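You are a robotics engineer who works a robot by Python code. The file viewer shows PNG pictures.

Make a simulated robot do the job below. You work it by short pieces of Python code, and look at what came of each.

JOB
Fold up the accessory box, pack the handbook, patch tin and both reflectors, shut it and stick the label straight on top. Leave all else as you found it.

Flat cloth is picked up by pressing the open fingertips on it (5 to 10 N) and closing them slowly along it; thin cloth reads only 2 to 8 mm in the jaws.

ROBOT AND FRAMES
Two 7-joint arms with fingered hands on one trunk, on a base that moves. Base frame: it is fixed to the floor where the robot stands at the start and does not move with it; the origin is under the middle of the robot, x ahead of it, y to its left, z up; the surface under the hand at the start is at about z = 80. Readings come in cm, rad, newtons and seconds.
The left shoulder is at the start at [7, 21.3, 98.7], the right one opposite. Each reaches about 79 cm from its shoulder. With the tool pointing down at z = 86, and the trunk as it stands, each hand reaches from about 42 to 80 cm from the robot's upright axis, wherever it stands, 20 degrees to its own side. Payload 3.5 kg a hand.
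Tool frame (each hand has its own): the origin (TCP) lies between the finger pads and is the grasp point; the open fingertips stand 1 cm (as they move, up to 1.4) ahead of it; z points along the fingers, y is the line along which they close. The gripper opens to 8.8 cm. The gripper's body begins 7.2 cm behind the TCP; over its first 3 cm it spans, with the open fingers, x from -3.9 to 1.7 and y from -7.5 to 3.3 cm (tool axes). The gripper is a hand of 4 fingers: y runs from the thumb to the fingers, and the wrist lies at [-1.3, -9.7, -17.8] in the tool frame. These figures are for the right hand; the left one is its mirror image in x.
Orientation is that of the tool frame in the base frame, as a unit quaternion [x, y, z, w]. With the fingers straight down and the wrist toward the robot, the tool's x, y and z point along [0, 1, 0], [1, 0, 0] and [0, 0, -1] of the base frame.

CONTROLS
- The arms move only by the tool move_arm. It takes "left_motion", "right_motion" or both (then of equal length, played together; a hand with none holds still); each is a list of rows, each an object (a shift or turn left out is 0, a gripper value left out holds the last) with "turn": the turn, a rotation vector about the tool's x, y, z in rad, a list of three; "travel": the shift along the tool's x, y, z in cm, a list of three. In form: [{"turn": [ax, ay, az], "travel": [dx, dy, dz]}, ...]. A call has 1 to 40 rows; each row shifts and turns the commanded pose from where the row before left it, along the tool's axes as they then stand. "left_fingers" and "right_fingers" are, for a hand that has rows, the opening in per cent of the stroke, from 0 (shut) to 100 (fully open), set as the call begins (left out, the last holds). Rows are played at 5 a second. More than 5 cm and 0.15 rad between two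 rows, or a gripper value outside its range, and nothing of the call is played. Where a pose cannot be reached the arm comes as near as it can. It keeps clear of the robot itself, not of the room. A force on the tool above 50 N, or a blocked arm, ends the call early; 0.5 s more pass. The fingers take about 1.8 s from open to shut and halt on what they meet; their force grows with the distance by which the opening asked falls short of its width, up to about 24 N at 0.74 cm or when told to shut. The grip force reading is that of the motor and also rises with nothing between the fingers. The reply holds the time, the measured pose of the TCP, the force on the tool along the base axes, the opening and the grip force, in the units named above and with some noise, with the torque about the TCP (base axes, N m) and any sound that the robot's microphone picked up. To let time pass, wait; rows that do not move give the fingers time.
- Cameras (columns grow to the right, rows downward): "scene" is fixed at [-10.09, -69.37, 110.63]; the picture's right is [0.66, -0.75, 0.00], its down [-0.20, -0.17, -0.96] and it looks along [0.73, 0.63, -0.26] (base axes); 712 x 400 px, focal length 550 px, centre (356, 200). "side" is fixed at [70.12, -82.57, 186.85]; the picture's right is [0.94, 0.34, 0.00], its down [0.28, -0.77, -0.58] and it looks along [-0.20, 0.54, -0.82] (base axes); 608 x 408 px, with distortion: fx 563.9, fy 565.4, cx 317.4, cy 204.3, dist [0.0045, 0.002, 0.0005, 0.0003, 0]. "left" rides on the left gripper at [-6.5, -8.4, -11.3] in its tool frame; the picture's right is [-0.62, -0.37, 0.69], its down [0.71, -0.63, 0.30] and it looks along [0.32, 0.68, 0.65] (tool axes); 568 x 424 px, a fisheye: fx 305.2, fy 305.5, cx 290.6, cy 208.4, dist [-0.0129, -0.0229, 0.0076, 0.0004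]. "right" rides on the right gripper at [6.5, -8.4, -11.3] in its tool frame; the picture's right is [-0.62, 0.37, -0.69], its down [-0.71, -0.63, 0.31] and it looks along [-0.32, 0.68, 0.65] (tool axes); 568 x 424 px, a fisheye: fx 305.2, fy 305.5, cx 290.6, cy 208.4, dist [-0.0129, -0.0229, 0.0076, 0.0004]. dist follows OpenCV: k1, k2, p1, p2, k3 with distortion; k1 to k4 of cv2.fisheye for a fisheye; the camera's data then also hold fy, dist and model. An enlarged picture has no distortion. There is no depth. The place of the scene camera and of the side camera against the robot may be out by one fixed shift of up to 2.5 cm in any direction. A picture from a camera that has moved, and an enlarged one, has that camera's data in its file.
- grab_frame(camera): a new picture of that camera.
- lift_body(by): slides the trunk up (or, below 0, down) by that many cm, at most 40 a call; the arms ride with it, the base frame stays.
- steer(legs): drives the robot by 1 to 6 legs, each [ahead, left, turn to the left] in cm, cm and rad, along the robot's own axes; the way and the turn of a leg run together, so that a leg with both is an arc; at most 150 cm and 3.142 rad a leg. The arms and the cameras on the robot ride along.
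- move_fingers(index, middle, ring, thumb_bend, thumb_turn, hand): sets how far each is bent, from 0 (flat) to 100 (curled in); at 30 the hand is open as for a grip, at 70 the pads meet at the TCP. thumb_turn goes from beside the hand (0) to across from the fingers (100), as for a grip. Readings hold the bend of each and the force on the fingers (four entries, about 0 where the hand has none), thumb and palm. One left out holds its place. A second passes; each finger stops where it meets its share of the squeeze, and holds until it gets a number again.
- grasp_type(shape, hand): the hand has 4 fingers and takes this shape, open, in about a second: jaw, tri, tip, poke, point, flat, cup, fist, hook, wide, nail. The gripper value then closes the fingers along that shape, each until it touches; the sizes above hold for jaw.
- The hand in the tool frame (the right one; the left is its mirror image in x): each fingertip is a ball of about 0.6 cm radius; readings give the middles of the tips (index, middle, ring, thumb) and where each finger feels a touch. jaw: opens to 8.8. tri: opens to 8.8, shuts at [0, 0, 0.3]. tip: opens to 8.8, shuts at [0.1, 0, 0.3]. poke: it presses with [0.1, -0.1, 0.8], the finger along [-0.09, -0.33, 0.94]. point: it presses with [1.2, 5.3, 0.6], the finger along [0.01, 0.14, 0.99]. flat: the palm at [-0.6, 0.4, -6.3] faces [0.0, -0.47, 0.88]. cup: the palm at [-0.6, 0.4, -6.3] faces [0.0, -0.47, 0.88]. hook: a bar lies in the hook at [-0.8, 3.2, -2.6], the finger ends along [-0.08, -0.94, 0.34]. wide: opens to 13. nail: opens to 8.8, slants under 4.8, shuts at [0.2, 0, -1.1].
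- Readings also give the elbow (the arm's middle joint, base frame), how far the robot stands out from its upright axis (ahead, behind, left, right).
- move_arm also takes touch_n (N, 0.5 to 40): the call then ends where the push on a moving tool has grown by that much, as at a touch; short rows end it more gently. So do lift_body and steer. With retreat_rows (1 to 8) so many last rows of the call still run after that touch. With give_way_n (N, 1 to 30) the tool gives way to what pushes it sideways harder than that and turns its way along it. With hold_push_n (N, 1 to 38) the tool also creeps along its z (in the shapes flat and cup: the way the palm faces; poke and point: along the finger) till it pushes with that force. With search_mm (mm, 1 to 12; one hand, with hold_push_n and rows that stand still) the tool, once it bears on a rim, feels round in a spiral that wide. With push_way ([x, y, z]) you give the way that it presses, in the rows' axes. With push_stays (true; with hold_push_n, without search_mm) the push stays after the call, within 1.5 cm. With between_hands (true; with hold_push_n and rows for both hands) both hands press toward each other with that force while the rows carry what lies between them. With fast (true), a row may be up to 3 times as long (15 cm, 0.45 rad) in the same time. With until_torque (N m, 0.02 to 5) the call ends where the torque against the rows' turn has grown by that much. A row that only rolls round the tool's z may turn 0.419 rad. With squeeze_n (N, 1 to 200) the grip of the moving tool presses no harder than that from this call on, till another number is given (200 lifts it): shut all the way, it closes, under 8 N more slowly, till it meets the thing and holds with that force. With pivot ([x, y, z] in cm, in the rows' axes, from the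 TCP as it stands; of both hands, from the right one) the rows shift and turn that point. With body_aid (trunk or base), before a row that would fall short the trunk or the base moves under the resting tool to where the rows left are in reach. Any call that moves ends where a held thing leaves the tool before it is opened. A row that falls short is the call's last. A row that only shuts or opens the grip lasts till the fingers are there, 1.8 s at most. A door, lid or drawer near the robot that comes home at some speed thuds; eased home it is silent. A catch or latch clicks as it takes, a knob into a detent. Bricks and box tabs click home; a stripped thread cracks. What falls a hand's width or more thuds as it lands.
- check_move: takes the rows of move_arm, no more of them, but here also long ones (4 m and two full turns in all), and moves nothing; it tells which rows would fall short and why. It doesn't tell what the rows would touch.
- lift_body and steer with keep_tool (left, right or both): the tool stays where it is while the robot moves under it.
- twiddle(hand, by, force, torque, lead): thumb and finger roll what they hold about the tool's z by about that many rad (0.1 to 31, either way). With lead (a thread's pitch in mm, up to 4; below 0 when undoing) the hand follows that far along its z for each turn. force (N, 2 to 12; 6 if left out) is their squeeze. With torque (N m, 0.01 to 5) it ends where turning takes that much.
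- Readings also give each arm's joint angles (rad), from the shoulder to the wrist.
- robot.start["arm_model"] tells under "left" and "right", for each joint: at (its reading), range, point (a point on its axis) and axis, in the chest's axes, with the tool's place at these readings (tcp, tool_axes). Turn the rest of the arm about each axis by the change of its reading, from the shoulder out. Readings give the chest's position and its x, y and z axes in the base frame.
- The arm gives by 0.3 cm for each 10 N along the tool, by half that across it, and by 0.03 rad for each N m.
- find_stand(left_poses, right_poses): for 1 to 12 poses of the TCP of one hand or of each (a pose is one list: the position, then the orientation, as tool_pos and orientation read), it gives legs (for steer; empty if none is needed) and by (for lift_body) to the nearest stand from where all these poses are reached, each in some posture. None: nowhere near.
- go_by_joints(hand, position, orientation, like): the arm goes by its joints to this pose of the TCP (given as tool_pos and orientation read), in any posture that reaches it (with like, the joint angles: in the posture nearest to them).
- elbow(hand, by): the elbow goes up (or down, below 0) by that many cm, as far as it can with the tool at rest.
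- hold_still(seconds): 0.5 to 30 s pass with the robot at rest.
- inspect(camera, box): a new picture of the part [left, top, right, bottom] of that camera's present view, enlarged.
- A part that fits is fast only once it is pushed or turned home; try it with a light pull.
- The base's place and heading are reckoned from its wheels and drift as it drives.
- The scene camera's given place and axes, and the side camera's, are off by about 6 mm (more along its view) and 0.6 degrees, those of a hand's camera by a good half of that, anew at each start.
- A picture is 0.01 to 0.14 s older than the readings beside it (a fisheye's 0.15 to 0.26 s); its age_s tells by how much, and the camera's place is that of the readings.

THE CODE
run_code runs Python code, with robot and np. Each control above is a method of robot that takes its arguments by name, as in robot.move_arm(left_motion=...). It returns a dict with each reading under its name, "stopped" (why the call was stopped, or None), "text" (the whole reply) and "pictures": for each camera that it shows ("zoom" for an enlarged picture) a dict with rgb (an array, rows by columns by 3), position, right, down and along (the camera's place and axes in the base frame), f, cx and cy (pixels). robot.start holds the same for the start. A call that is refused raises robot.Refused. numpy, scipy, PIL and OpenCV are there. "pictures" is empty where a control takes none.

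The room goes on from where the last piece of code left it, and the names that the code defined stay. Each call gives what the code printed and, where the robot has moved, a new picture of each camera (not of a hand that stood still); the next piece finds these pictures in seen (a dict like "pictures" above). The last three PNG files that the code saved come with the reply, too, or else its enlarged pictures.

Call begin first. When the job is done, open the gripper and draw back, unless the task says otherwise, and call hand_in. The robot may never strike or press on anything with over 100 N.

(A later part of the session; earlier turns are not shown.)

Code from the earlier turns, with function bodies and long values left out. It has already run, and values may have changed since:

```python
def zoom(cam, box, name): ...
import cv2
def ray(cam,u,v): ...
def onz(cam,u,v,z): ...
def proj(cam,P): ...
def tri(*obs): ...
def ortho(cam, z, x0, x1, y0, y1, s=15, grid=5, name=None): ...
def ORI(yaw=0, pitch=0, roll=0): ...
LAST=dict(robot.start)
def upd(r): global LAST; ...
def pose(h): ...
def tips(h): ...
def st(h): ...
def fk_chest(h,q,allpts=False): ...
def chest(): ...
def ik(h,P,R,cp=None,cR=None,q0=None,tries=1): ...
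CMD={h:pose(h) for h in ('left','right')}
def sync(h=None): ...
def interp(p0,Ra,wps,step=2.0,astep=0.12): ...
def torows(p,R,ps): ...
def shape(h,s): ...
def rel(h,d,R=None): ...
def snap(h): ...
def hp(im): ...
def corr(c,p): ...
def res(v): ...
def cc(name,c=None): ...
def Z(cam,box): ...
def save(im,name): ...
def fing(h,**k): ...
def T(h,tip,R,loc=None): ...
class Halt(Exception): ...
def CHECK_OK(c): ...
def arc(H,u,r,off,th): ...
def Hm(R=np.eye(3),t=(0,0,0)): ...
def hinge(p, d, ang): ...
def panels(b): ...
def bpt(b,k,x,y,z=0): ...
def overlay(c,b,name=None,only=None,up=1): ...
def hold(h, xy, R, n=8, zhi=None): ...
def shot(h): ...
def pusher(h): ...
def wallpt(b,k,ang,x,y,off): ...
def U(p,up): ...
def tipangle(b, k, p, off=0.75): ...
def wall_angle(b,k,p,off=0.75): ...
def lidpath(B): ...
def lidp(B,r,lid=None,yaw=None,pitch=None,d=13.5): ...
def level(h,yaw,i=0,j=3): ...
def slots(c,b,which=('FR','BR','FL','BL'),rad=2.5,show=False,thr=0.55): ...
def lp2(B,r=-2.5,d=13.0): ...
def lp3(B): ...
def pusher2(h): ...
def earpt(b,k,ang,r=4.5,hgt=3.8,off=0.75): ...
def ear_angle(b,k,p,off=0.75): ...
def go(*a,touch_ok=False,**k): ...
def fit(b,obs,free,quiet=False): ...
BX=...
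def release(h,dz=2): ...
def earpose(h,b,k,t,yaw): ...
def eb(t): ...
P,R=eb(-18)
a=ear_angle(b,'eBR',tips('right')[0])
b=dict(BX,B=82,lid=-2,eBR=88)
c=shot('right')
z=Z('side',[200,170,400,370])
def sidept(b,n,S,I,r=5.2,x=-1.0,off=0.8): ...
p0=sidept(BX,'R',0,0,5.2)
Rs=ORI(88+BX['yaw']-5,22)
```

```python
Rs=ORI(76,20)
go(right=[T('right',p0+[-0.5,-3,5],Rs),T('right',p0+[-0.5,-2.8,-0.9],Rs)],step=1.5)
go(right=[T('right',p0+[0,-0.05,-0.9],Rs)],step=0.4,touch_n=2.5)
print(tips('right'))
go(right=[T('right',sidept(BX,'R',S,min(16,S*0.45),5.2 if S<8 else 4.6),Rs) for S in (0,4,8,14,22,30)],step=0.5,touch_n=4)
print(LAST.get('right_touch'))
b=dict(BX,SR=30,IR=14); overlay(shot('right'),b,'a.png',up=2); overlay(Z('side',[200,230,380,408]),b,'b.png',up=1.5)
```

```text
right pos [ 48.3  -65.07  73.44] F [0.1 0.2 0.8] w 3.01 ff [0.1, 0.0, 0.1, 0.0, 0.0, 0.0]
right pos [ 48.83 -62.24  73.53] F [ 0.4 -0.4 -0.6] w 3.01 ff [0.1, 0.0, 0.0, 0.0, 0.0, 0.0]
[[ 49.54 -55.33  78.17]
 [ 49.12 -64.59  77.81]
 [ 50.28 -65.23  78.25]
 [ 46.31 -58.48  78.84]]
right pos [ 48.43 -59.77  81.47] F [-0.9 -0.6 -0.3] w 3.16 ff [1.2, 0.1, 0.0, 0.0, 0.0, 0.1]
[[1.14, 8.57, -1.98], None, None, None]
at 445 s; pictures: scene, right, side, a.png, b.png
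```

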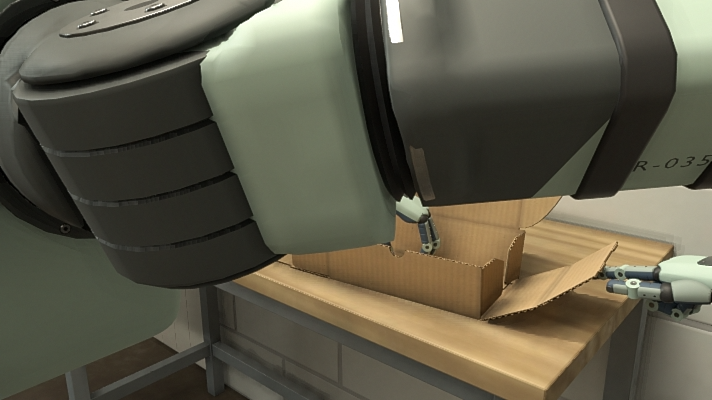

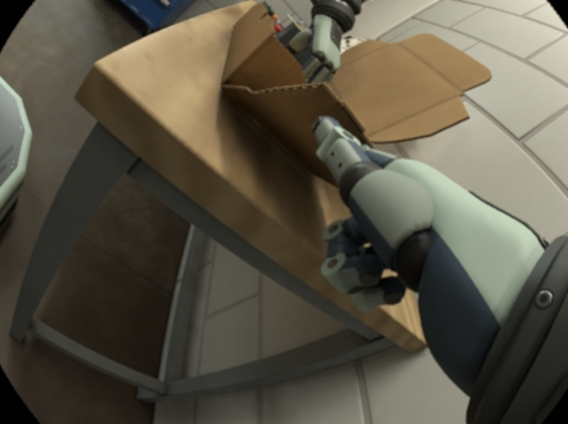

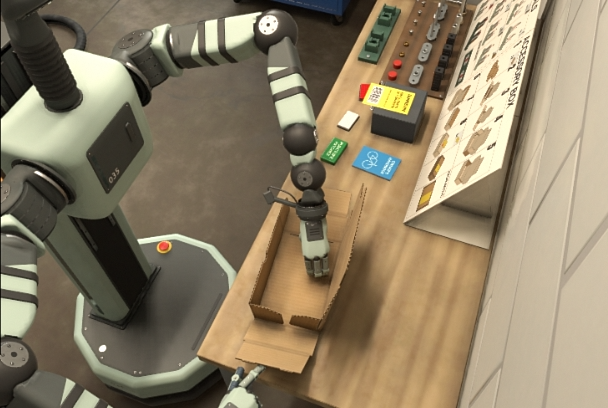

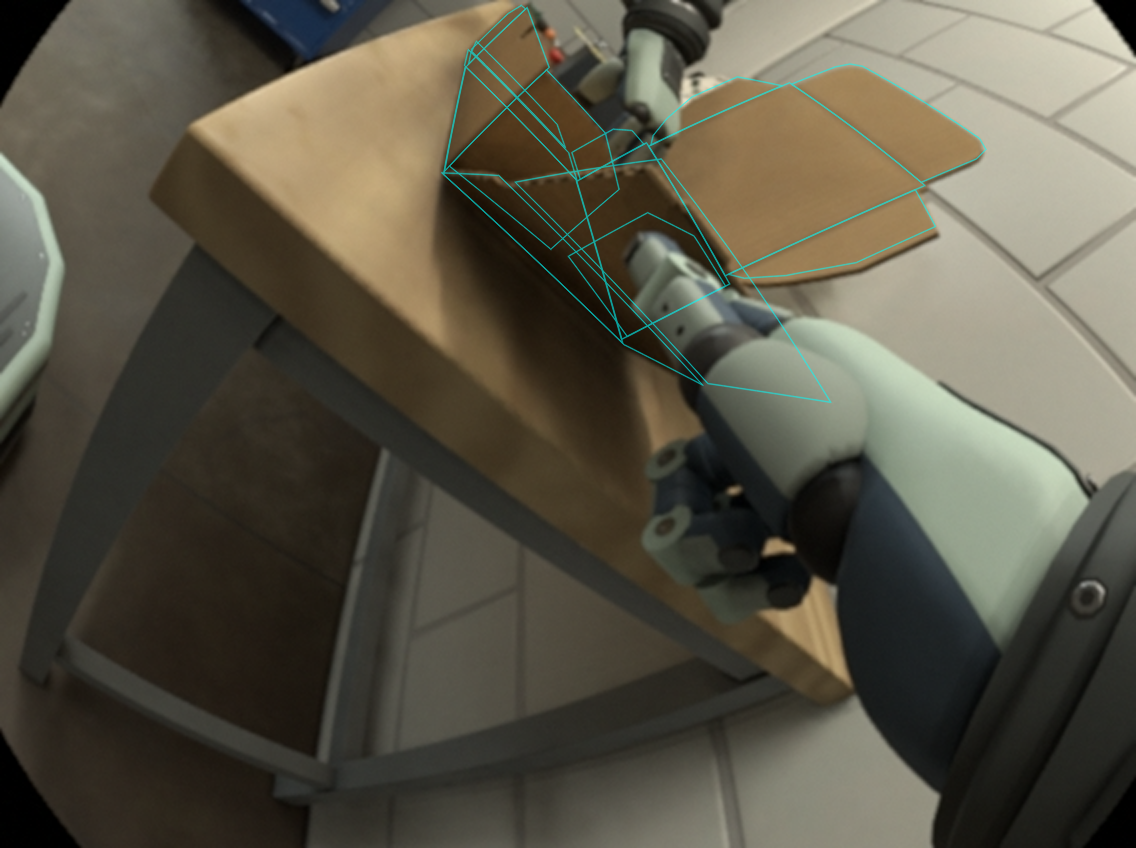

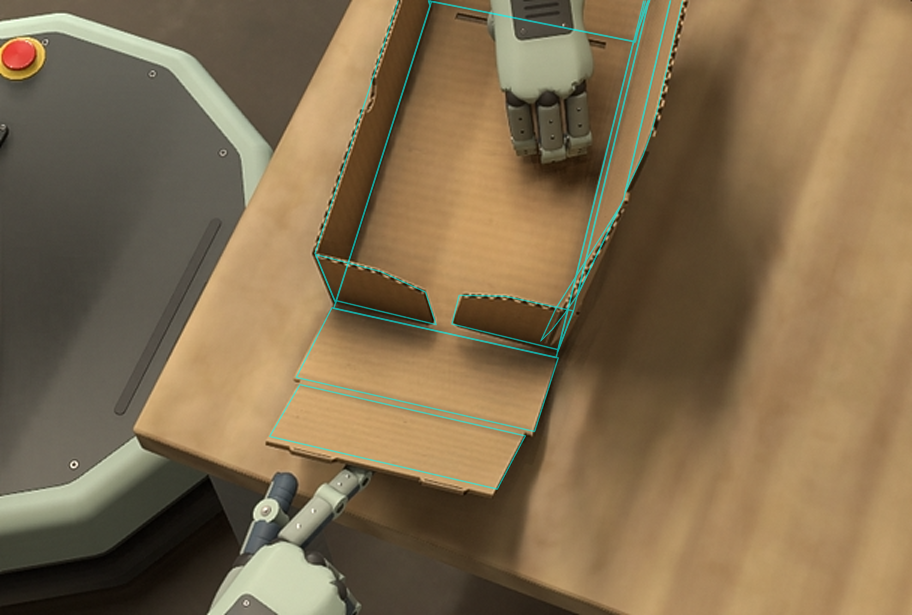

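```python
def sp(S,I,r=4.8): return T('right',sidept(BX,'R',S,I,r),ORI(np.interp(S,[30,70],[76,92]),np.interp(S+I,[44,100,160],[20,14,0])))
go(right=[sp(S,15) for S in (38,48,58,68,78,88)],step=0.55,touch_n=5)
print(LAST.get('right_touch'))
overlay(Z('side',[200,230,380,408]),dict(BX,SR=88,IR=15),'a.png',up=1.5)
go(right=[sp(91,I) for I in (22,35,48,60,72)],step=0.5,touch_n=6)
print(LAST.get('right_touch'))
b=dict(BX,SR=91,IR=72); overlay(Z('side',[200,230,380,408]),b,'b.png',up=1.5); overlay(shot('left'),b,'c.png',up=2)
```

```text
right pos [ 49.28 -50.17  88.12] F [ 0.5 -0.8 -0.8] w 2.9 ff [0.6, 0.1, 0.1, 0.0, 0.0, 0.0]
[[1.85, 9.12, -2.72], None, None, None]
right pos [ 48.54 -46.26  87.17] F [ 1.4 -0.2  1.9] w 2.91 ff [2.1, 0.0, 0.0, 0.0, 0.1, 0.0]
[[1.14, 8.15, -1.58], None, None, None]
at 453 s; pictures: scene, right, side, a.png, b.png, c.png
```

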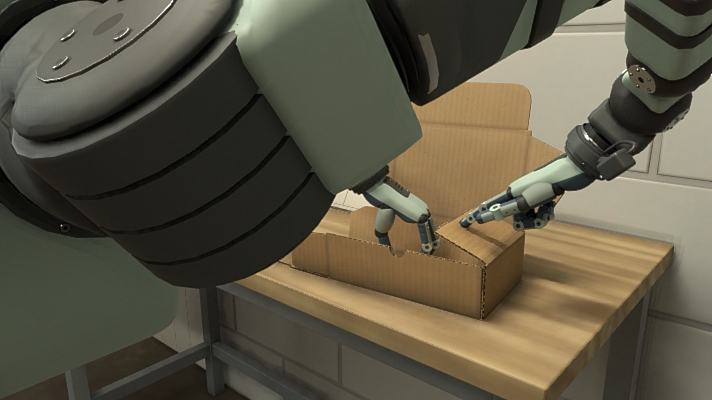

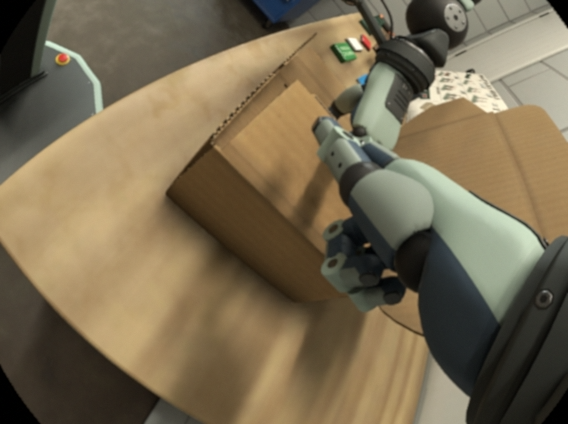

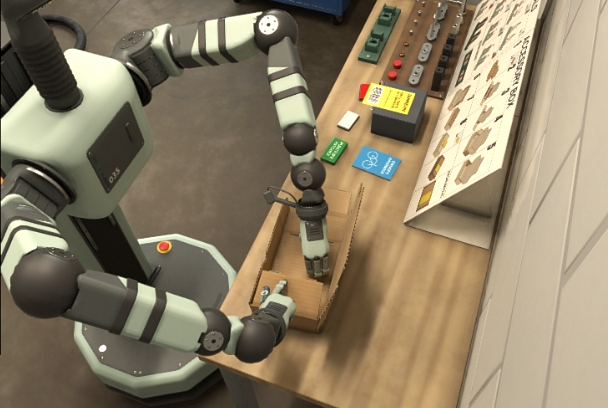

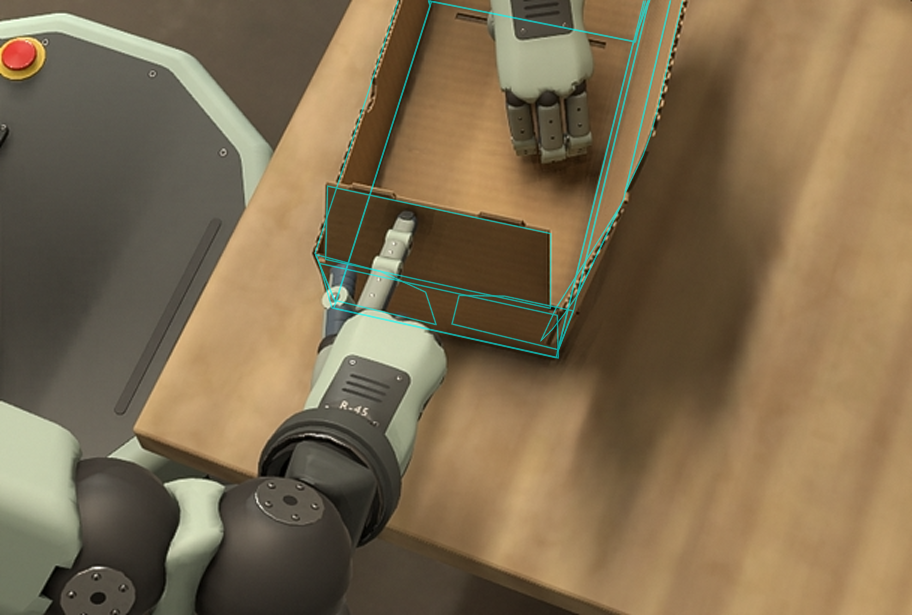

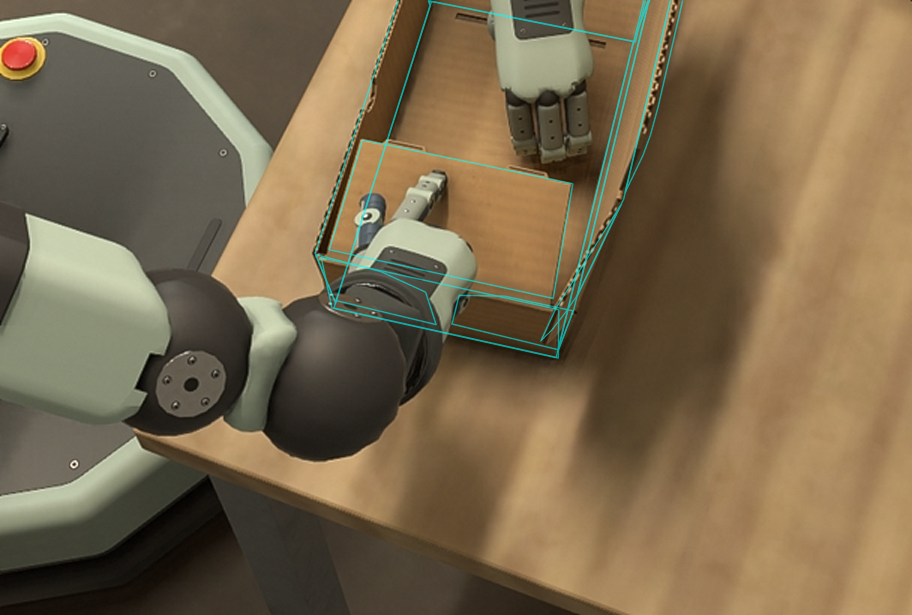

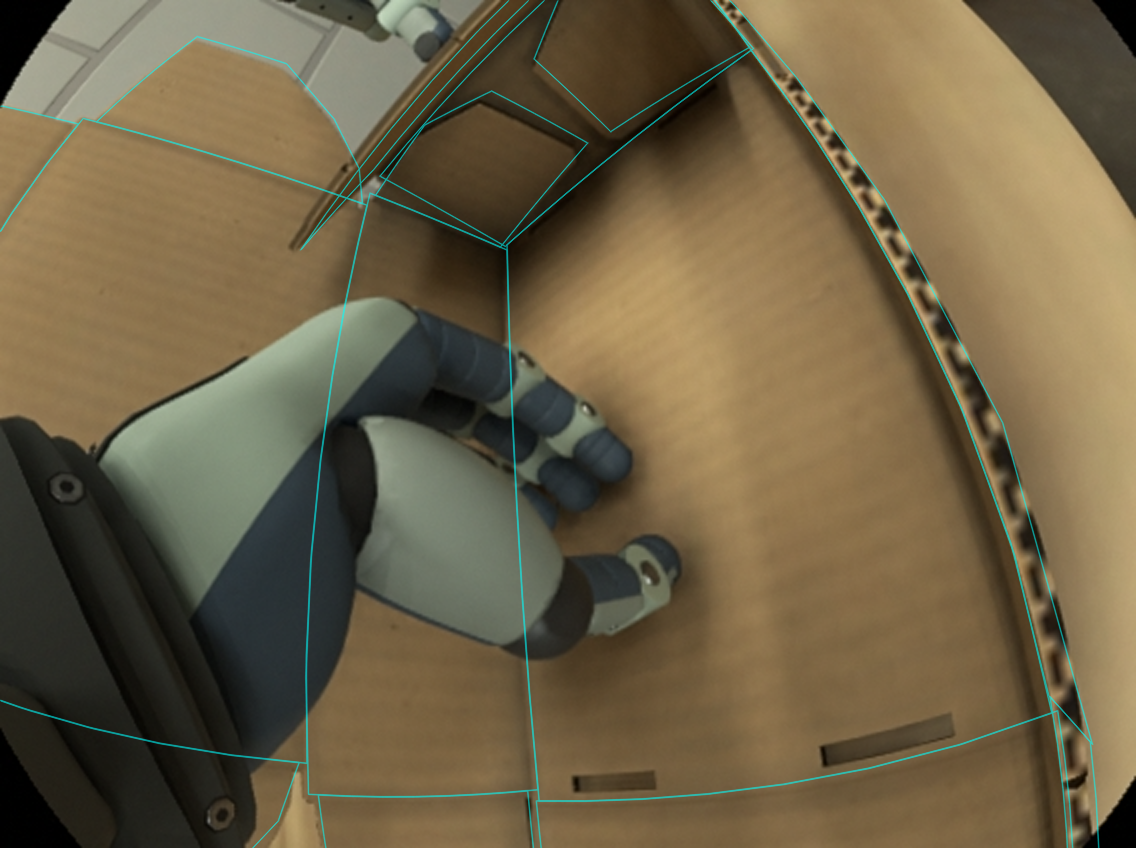

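```python
go(right=[T('right',sidept(BX,'R',91,85,4.9),ORI(92,-4))],step=0.5,touch_n=6)
go(right=[sp(91,60),sp(88,40),sp(75,35),sp(60,30),sp(48,28)],step=1.0)
go(right=[rel('right',(0,-4,5))],step=1.5,quiet=True)
shape('right','jaw'); go(right=[],rf=65,pad=8,quiet=True); print(LAST['right_fingertips'],LAST['right_width'])
b=dict(BX,SR=58,IR=40); overlay(Z('side',[200,230,380,408]),b,'a.png',up=1.5); overlay(Z('scene',[400,150,640,350]),b,'b.png',up=1.5)
```

```text
right pos [ 48.55 -45.69  86.62] F [0.8 0.4 1.7] w 2.9 ff [1.9, 0.0, 0.0, 0.0, 0.0, 0.0]
right pos [ 48.89 -57.18  85.75] F [-0.1  0.   0. ] w 3.05 ff [0.0, 0.1, 0.0, 0.1, 0.1, 0.0]
[[0.48, 3.34, 0.4], [-0.89, 3.42, 0.22], [-2.18, 3.4, 0.01], [0.0, -3.54, 0.36]] 5.75
at 462 s; pictures: scene, right, side, a.png, b.png
```

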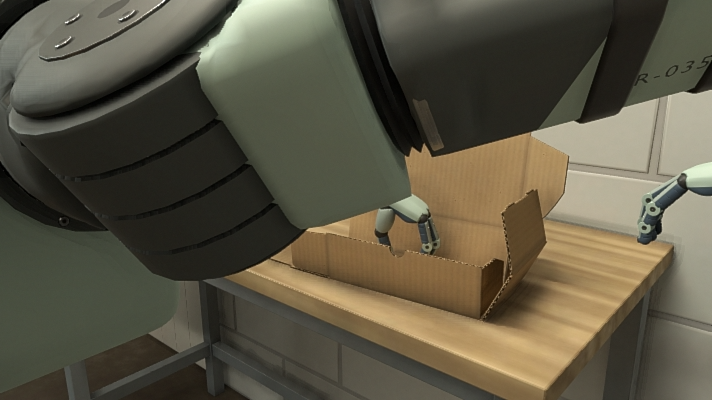

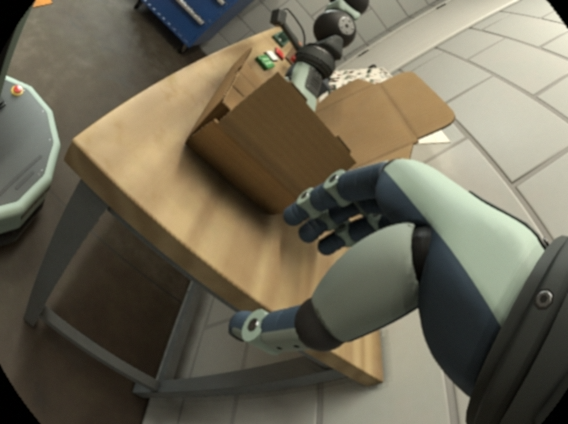

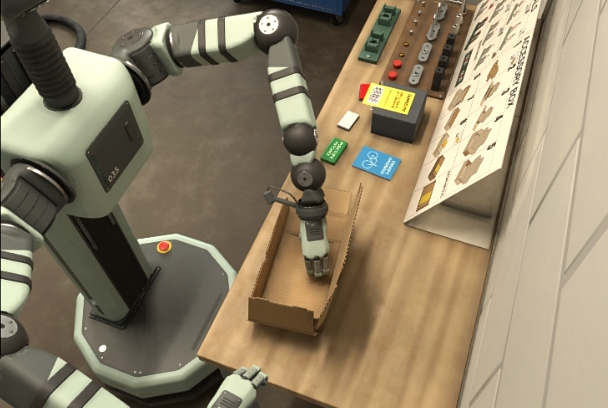

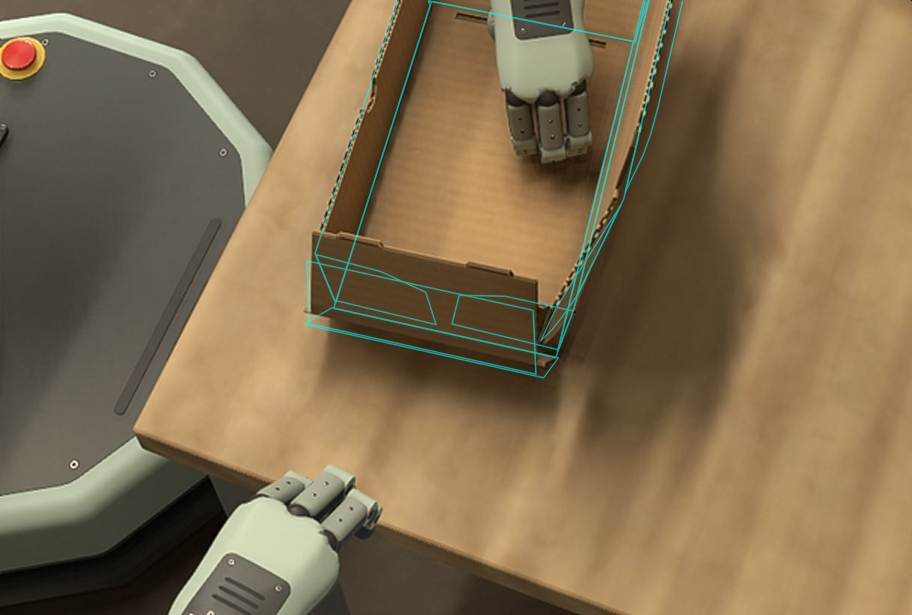

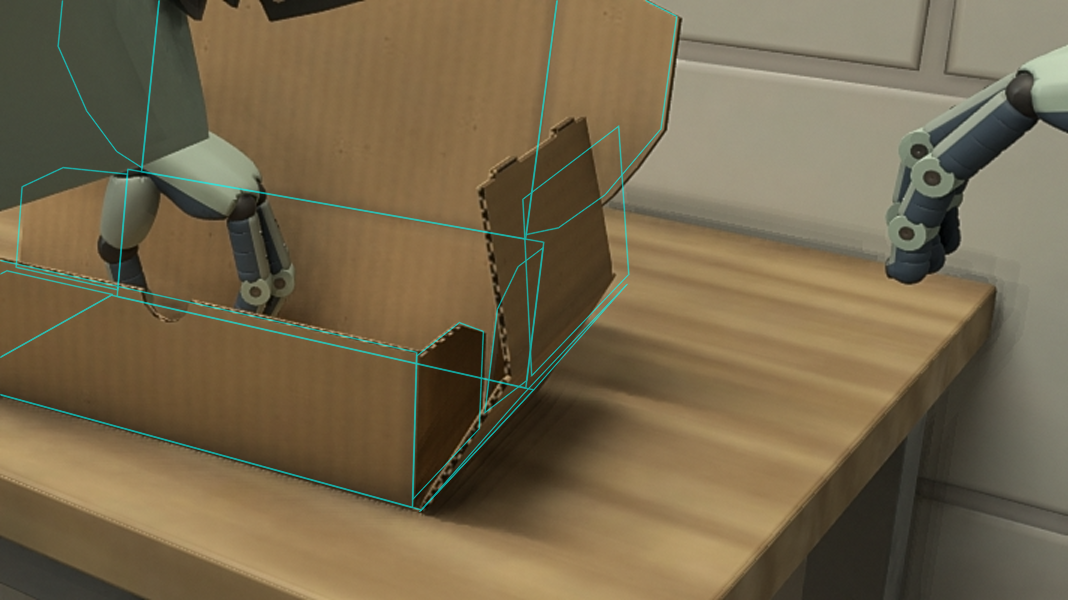

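```python
BX.update(B=85,SR=64,IR=43)
def jawpose(n,S,I,span,r=5.2,dx=-0.5):
    s=1 if n=='L' else -1
    R=ORI(BX['yaw']-90*s,0)
    f=sidept(BX,n,S,I,r,x=dx)          # middle finger tip
    loc=np.array([0.89*s,span/2,0.3])
    return (f-R@loc,R)
pct=lambda span: float(np.clip((span-1.2)/0.088,0,100))
P,R=jawpose('R',55,38,7.4)
go(right=[(P+[0,-1,1],R),(P,R)],step=1.5,rf=pct(7.4))
go(right=[jawpose('R',S,I,7.4) for S,I in [(64,43),(75,50),(85,55),(91,62),(91,75),(91,88),(91,100),(91,112)]],step=0.5,touch_n=7)
print(tips('right'),LAST.get('right_touch'))
b=dict(BX,SR=91,IR=112); overlay(Z('scene',[400,150,640,350]),b,'a.png',up=1.5); overlay(shot('left'),b,'b.png',up=2)
```

```text
right pos [ 48.55 -51.42  91.63] F [ 0.5  0.7 -0.4] w 6.23 ff [0.0, 0.1, 0.0, 0.1, 0.0, 0.0]
right pos [ 47.48 -41.41  85.9 ] F [-0.2  0.4  2.4] w 6.2 ff [0.0, 2.1, 0.0, 0.1, 0.1, 0.0]
[[ 46.57 -37.83  85.63]
 [ 47.85 -37.46  85.54]
 [ 49.26 -37.45  85.93]
 [ 48.01 -45.15  85.66]] [None, [-0.87, 3.75, 1.0], None, None]
at 472 s; pictures: scene, right, side, a.png, b.png
```

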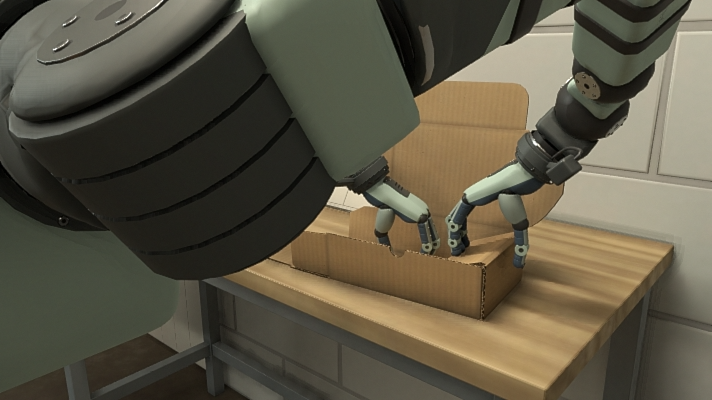

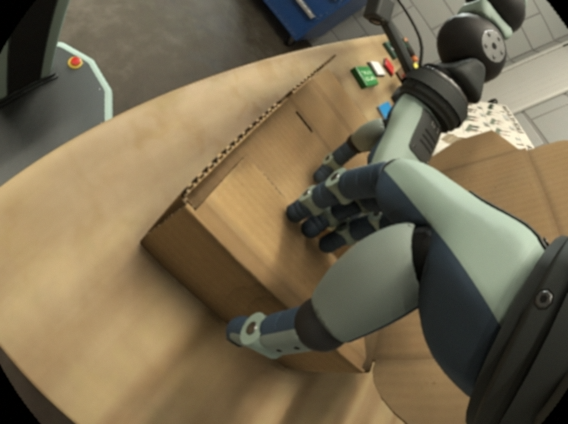

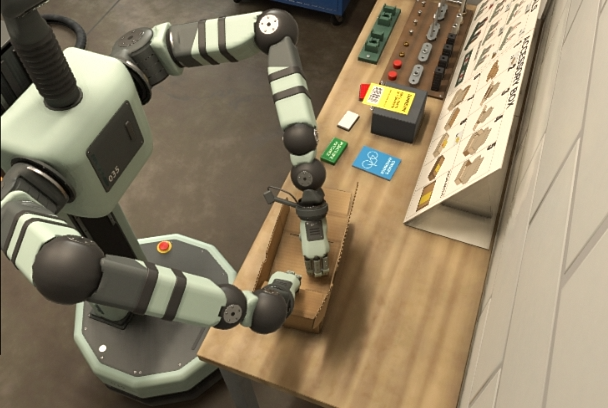

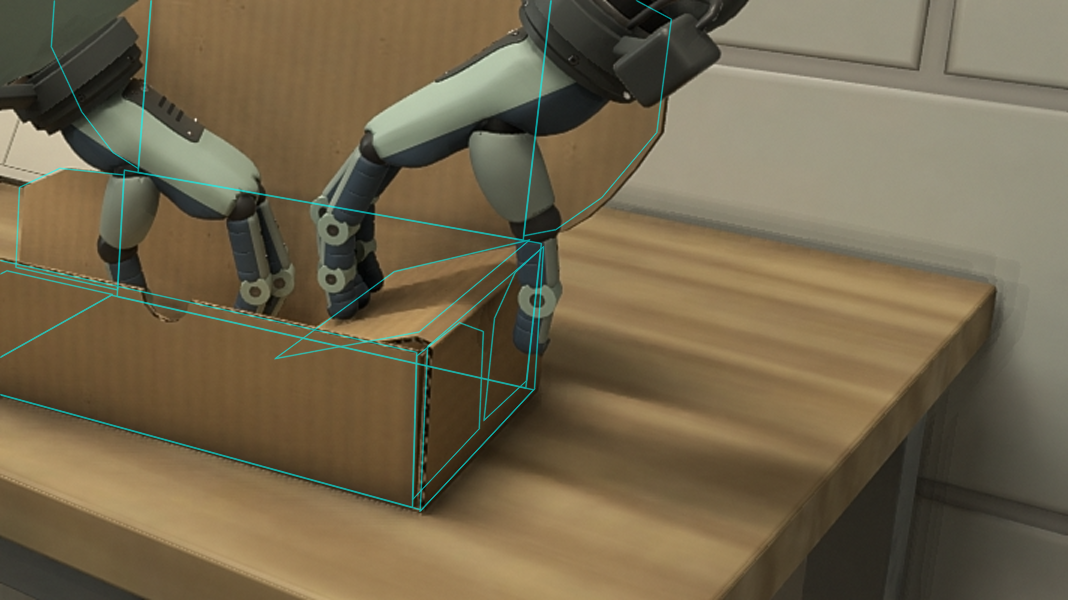

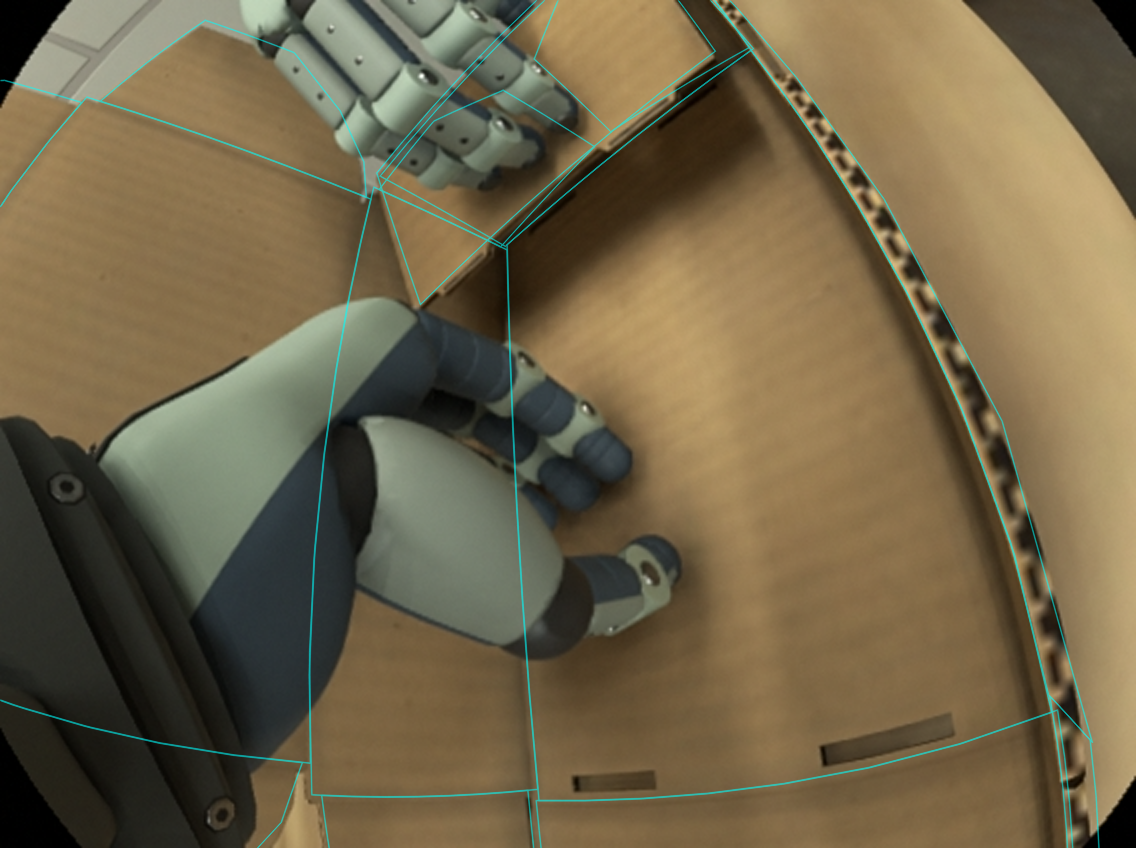

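```python
def tobox(b,p):
    return (np.linalg.inv(panels(b)['base'][0])@np.array([*p,1.]))[:3]
def rollstep(n,I,**kw):
    h='left' if n=='L' else 'right'; r=np.interp(I,[112,180],[5.2,4.5])
    f=tobox(BX,sidept(BX,n,90,I,r,x=-0.5)); span=11.68-abs(f[1])
    k={h:[jawpose(n,90,I,span,r)],h[0]+'f':pct(span)}
    rr=go(step=0.35,pad=1,okstop=True,touch_n=10,**k,**kw)
    print('  I',I,'span',round(span,2),[tobox(BX,t).round(2) for t in tips(h)[[1,3]]])
    return rr
for I in (122,134,146,157,166):
    r=rollstep('R',I)
    if r['stopped']: break
b=dict(BX,SR=90,IR=I); overlay(Z('scene',[400,150,640,350]),b,'a.png',up=1.5); overlay(shot('left'),b,'b.png',up=2)
```

```text
right pos [ 47.34 -41.1   85.25] F [-0.6  0.   1.5] w 4.78 ff [0.1, 1.6, 0.0, 0.1, 0.0, 0.1]
  I 122 span 6.05 [array([-0.59, -5.82,  4.76]), array([ -1.37, -12.06,   4.95])]
right pos [ 47.36 -41.47  84.34] F [-0.2  0.8  2.4] w 3.92 ff [0.8, 0.4, 0.6, 0.0, 1.1, 0.0]
  I 134 span 5.47 [array([-0.54, -6.63,  3.86]), array([ -1.4 , -11.7 ,   3.98])]
right pos [ 47.43 -41.69  83.77] F [-0.1  0.3  2.6] w 2.97 ff [1.1, 0.6, 0.3, 0.0, 1.0, 0.0]
  I 146 span 4.73 [array([-0.64, -7.31,  3.32]), array([ -1.47, -11.71,   3.36])]
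right pos [ 47.52 -42.31  83.2 ] F [ 0.3 -0.3  3.3] w 2.5 ff [1.5, 0.3, 0.1, 0.1, 2.4, 0.0]
  I 157 span 3.96 [array([-0.55, -8.29,  2.85]), array([ -1.35, -11.66,   2.92])]
right pos [ 47.31 -42.27  83.02] F [0.5 2.  4.9] w 2.25 ff [6.9, 2.9, 0.9, 0.0, 8.2, 0.0]
  I 166 span 3.28 [array([-0.73, -8.31,  2.49]), array([ -1.64, -11.39,   2.75])]
at 478 s; pictures: scene, right, side, a.png, b.png
```

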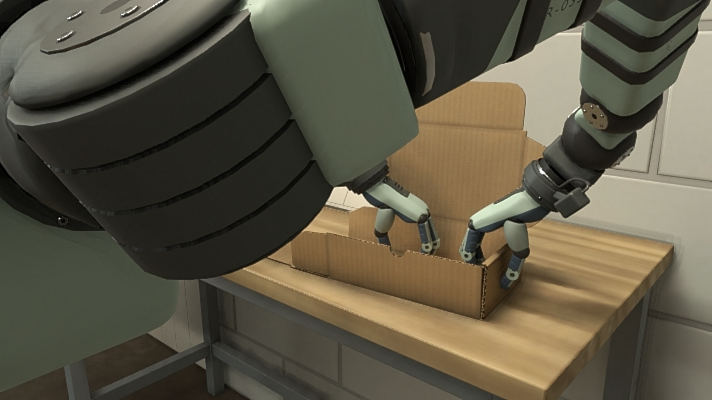

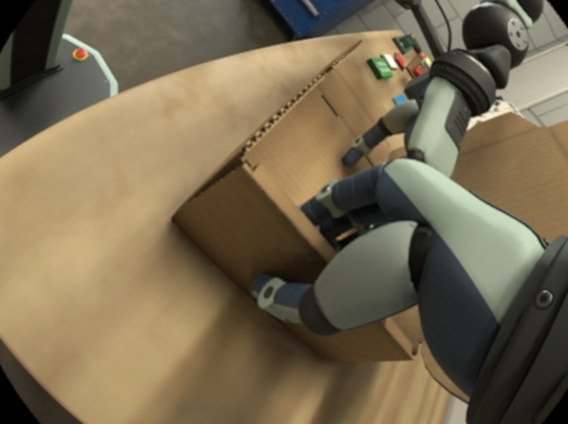

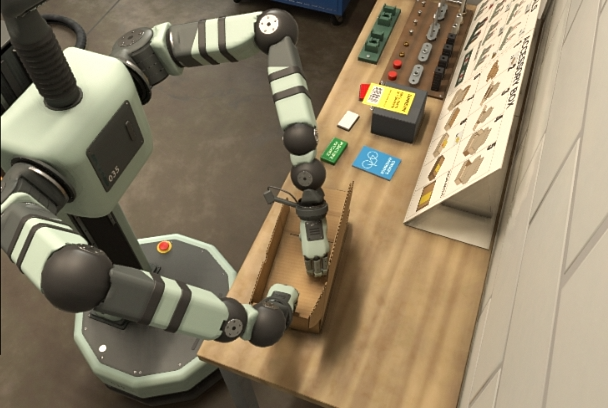

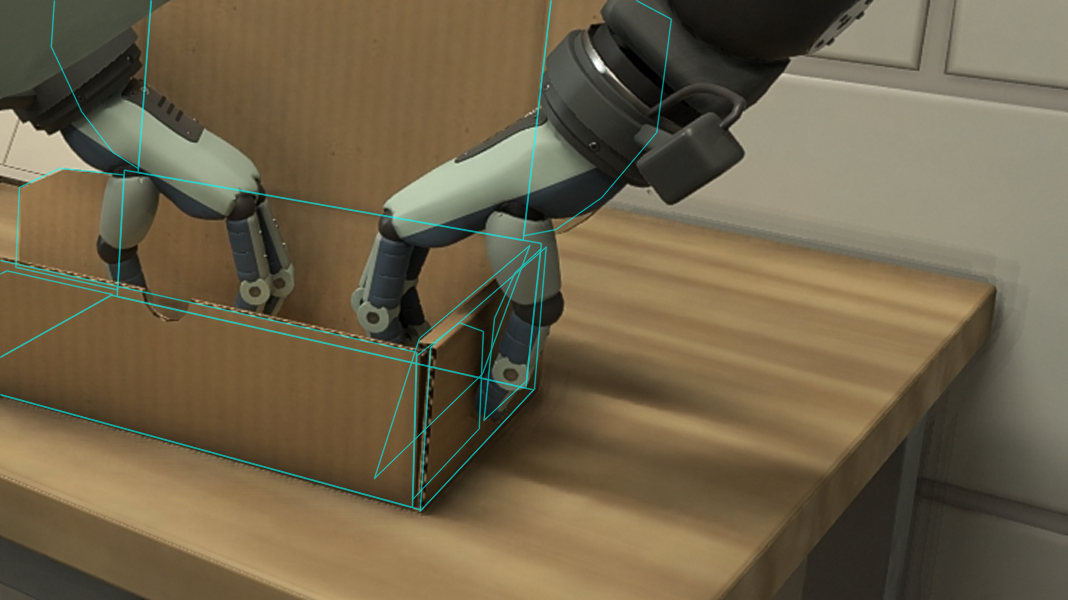

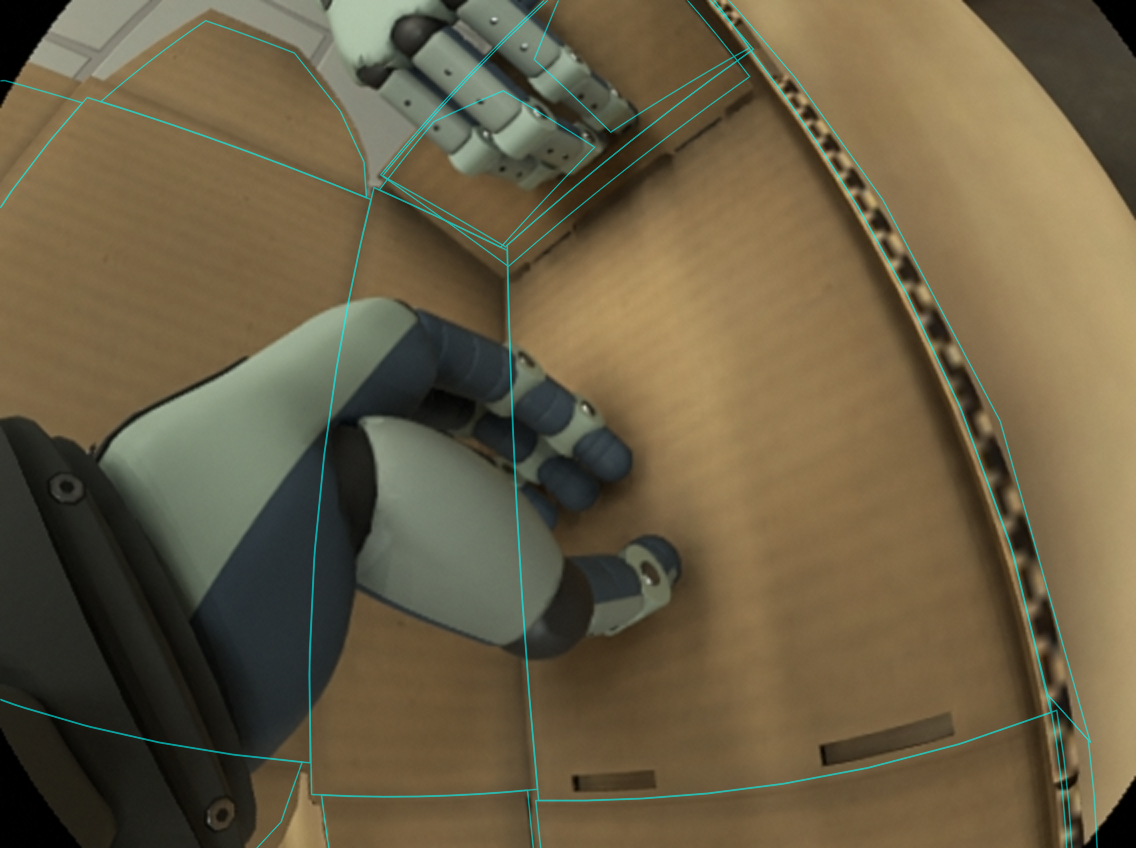

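```python
q=tobox(BX,CMD['right'][0]); print(q)
tgt=bpt(BX,'base',q[0],-10.55,q[2]+0.35)
r=go(right=[(tgt,None)],step=0.12,rf=0,squeeze_n=18,pad=5,okstop=True)
print([tobox(BX,t).round(2) for t in tips('right')],LAST['right_finger_force'])
b=dict(BX,SR=90,IR=180); overlay(shot('left'),b,'b.png',up=2)
```

```text
[ -1.39 -10.04   2.66]
right pos [ 47.44 -42.62  83.16] F [-0.9  9.1  0.1] w 2.06 ff [11.3, 6.1, 2.1, 0.0, 11.1, 0.0]
[array([-2.02, -8.65,  2.8 ]), array([-0.6 , -8.55,  2.72]), array([ 0.74, -8.69,  2.93]), array([ -1.47, -11.7 ,   2.93])] 17.9
at 480 s; pictures: scene, side, b.png
```

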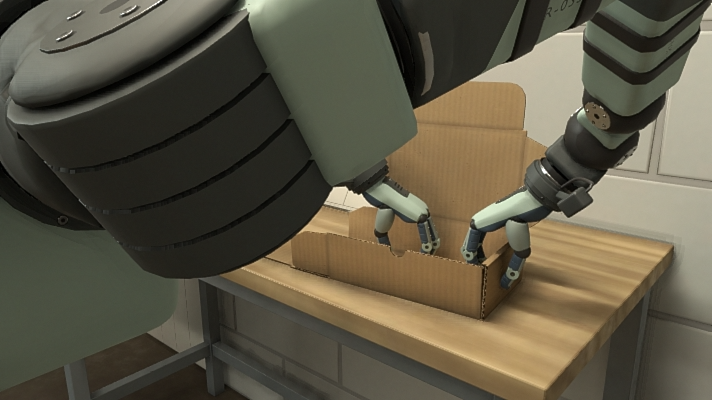

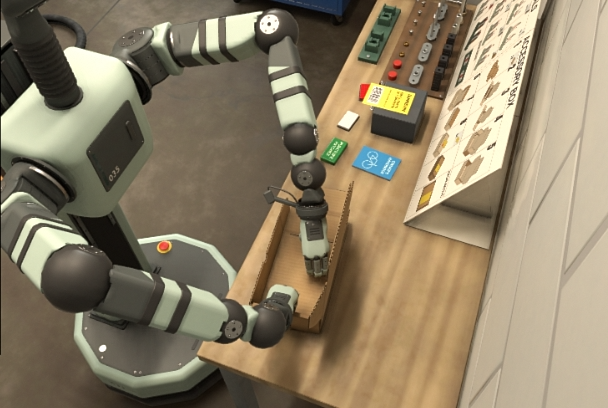

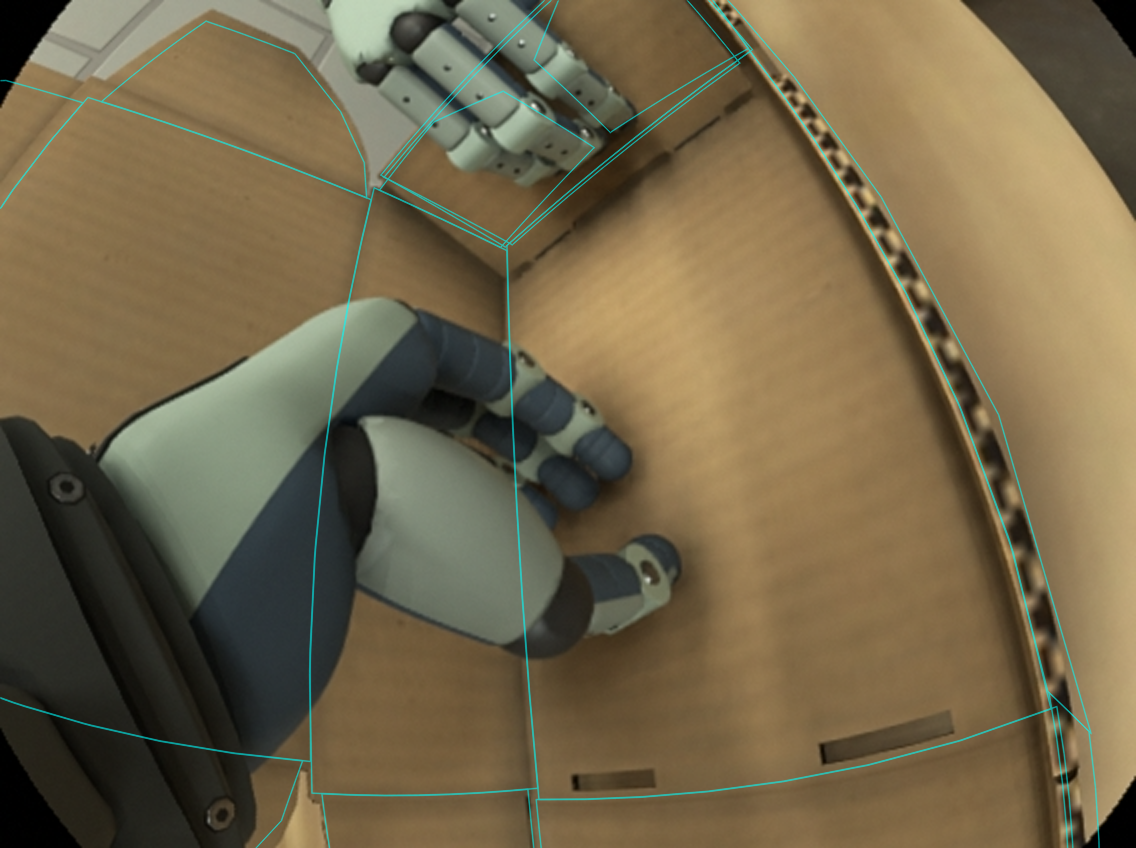

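```python
z=Z('left',[235,20,395,160]); save(cv2.convertScaleAbs(z['rgb'],alpha=1.7),'a.png')
z=Z('scene',[460,235,540,325]); save(z['rgb'],'b.png')
z=Z('right',[170,120,330,280]); save(z['rgb'],'c.png')
```

```text
at 480 s; pictures: a.png, b.png, c.png
```

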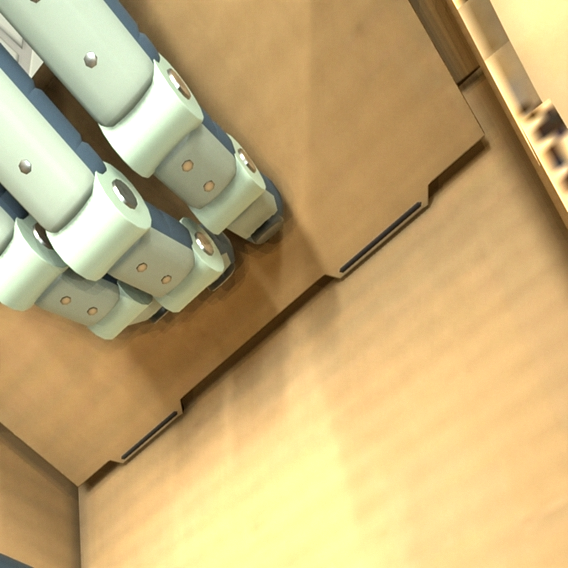

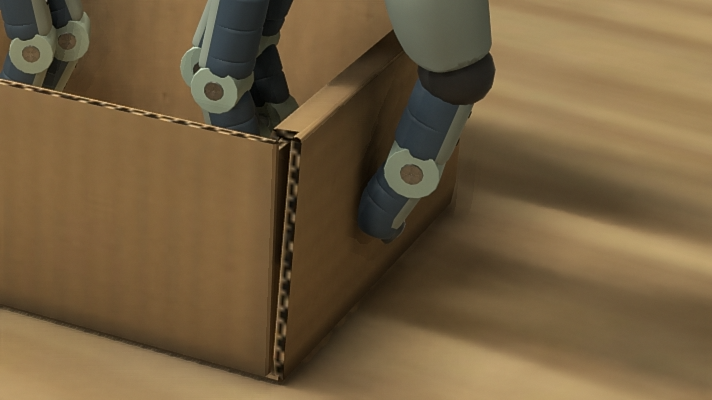

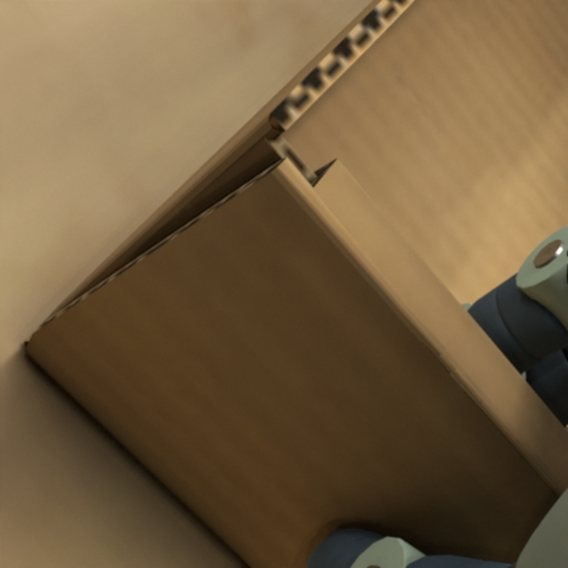

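```python
z=Z('left',[235,20,395,160])
for uv in [(338,279),(428,205),(118,463),(182,412)]: print('tab',tobox(BX,onz(z,*uv,80.3)))
for uv in [(482,137),(78,486)]:
    print('corner',[tobox(BX,onz(z,*uv,zz)).round(2) for zz in (80.3,80.55,80.8)])
for uv in [(462,82),(480,70)]: print('front base line',tobox(BX,onz(z,*uv,80.3)))
print(LAST['left_contact_force'],LAST['right_contact_force'],LAST['right_ft_torque'],LAST.get('right_touch'))
print(robot.hold_still(seconds=1)['text'])
```

```text
tab [-2.28 -8.    0.15]
tab [-4.55 -7.91  0.15]
tab [ 4.96 -8.18  0.15]
tab [ 2.57 -8.04  0.15]
corner [array([-5.96, -8.48,  0.15]), array([-5.98, -8.1 ,  0.4 ]), array([-6.01, -7.72,  0.65])]
corner [array([ 6.61, -8.61,  0.15]), array([ 6.32, -8.23,  0.4 ]), array([ 6.03, -7.84,  0.65])]
front base line [ -6.09 -10.48   0.15]
front base line [ -6.47 -10.35   0.15]
[0.8, -3.0, 16.5] [-0.9, 9.1, 0.1] [0.14, 0.03, 0.05] [[0.51, 1.42, 0.37], [-0.92, 1.4, 0.47], [-2.2, 1.33, 0.12], [0.01, -0.77, 0.15]]
time_s: 481.4
left_tool_pos: [48.71, -28.3, 81.22]
left_orientation: [0.968, 0.253, 0.001, 0.007]
left_contact_force: [0.4, -2.3, 16.4]
left_mean force: [0.38, -2.55, 15.66]
left_still pressing with: 16
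left_ft_torque: [0.02, 0.08, 0.0]
left_width: 2.94
left_finger_force: 1.1
left_shape: jaw
left_bend: [60.0, 58.0, 56.0, 59.0, 100.0]
left_finger forces: [3.6, 2.5, 0.1, 0.1, 9.8, 0.1]
left_fingertips: [[-0.37, 1.84, 0.22], [0.93, 2.04, 0.14], [2.29, 2.15, 0.0], [-0.04, -1.47, 0.14]]
left_touch: [[-0.73, 1.79, 0.93], [0.71, 1.77, 0.91], -, [-0.43, -1.64, 0.83]]
left_joint angles: [1.89, 0.374, 0.963, 1.646, 0.414, -0.098, -1.269]
left_elbow: [30.5, 1.1, 114.24]
right_tool_pos: [47.45, -42.63, 83.16]
right_orientation: [-0.067, 0.998, -0.003, -0.003]
right_contact_force: [-1.1, 8.2, 0.3]
right_mean force: [-0.45, 8.23, 0.08]
right_ft_torque: [0.11, -0.02, 0.01]
right_width: 2.01
right_finger_force: 18.1
right_shape: jaw
right_bend: [60.0, 60.0, 61.0, 63.0, 100.0]
right_finger forces: [11.0, 5.8, 2.3, 0.1, 11.1, 0.0]
right_fingertips: [[0.49, 1.75, 0.2], [-0.95, 1.75, 0.28], [-2.27, 1.69, 0.06], [-0.03, -1.28, 0.26]]
right_touch: [[0.48, 1.37, 0.37], [-0.86, 1.4, 0.3], [-2.32, 1.28, 0.06], [-0.04, -0.81, 0.14]]
right_joint angles: [2.119, 0.415, 0.393, 1.499, -0.11, -0.824, -1.719]
right_elbow: [28.04, -61.19, 118.6]
trunk travel left (down, up): [-63.0, 21.0]
robot x, y, heading: [-3.61, -28.73, 0.005]
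stands out: [58.0, 26.5, 37.3, 39.2]
chest position: [-3.7, -28.75, 106.8]
chest axes: [[1.0, 0.0036, -0.0018], [-0.0036, 1.0, -0.0008], [0.0018, 0.0008, 1.0]]
at 481 s; pictures: scene, side, 505_zoom.png
```

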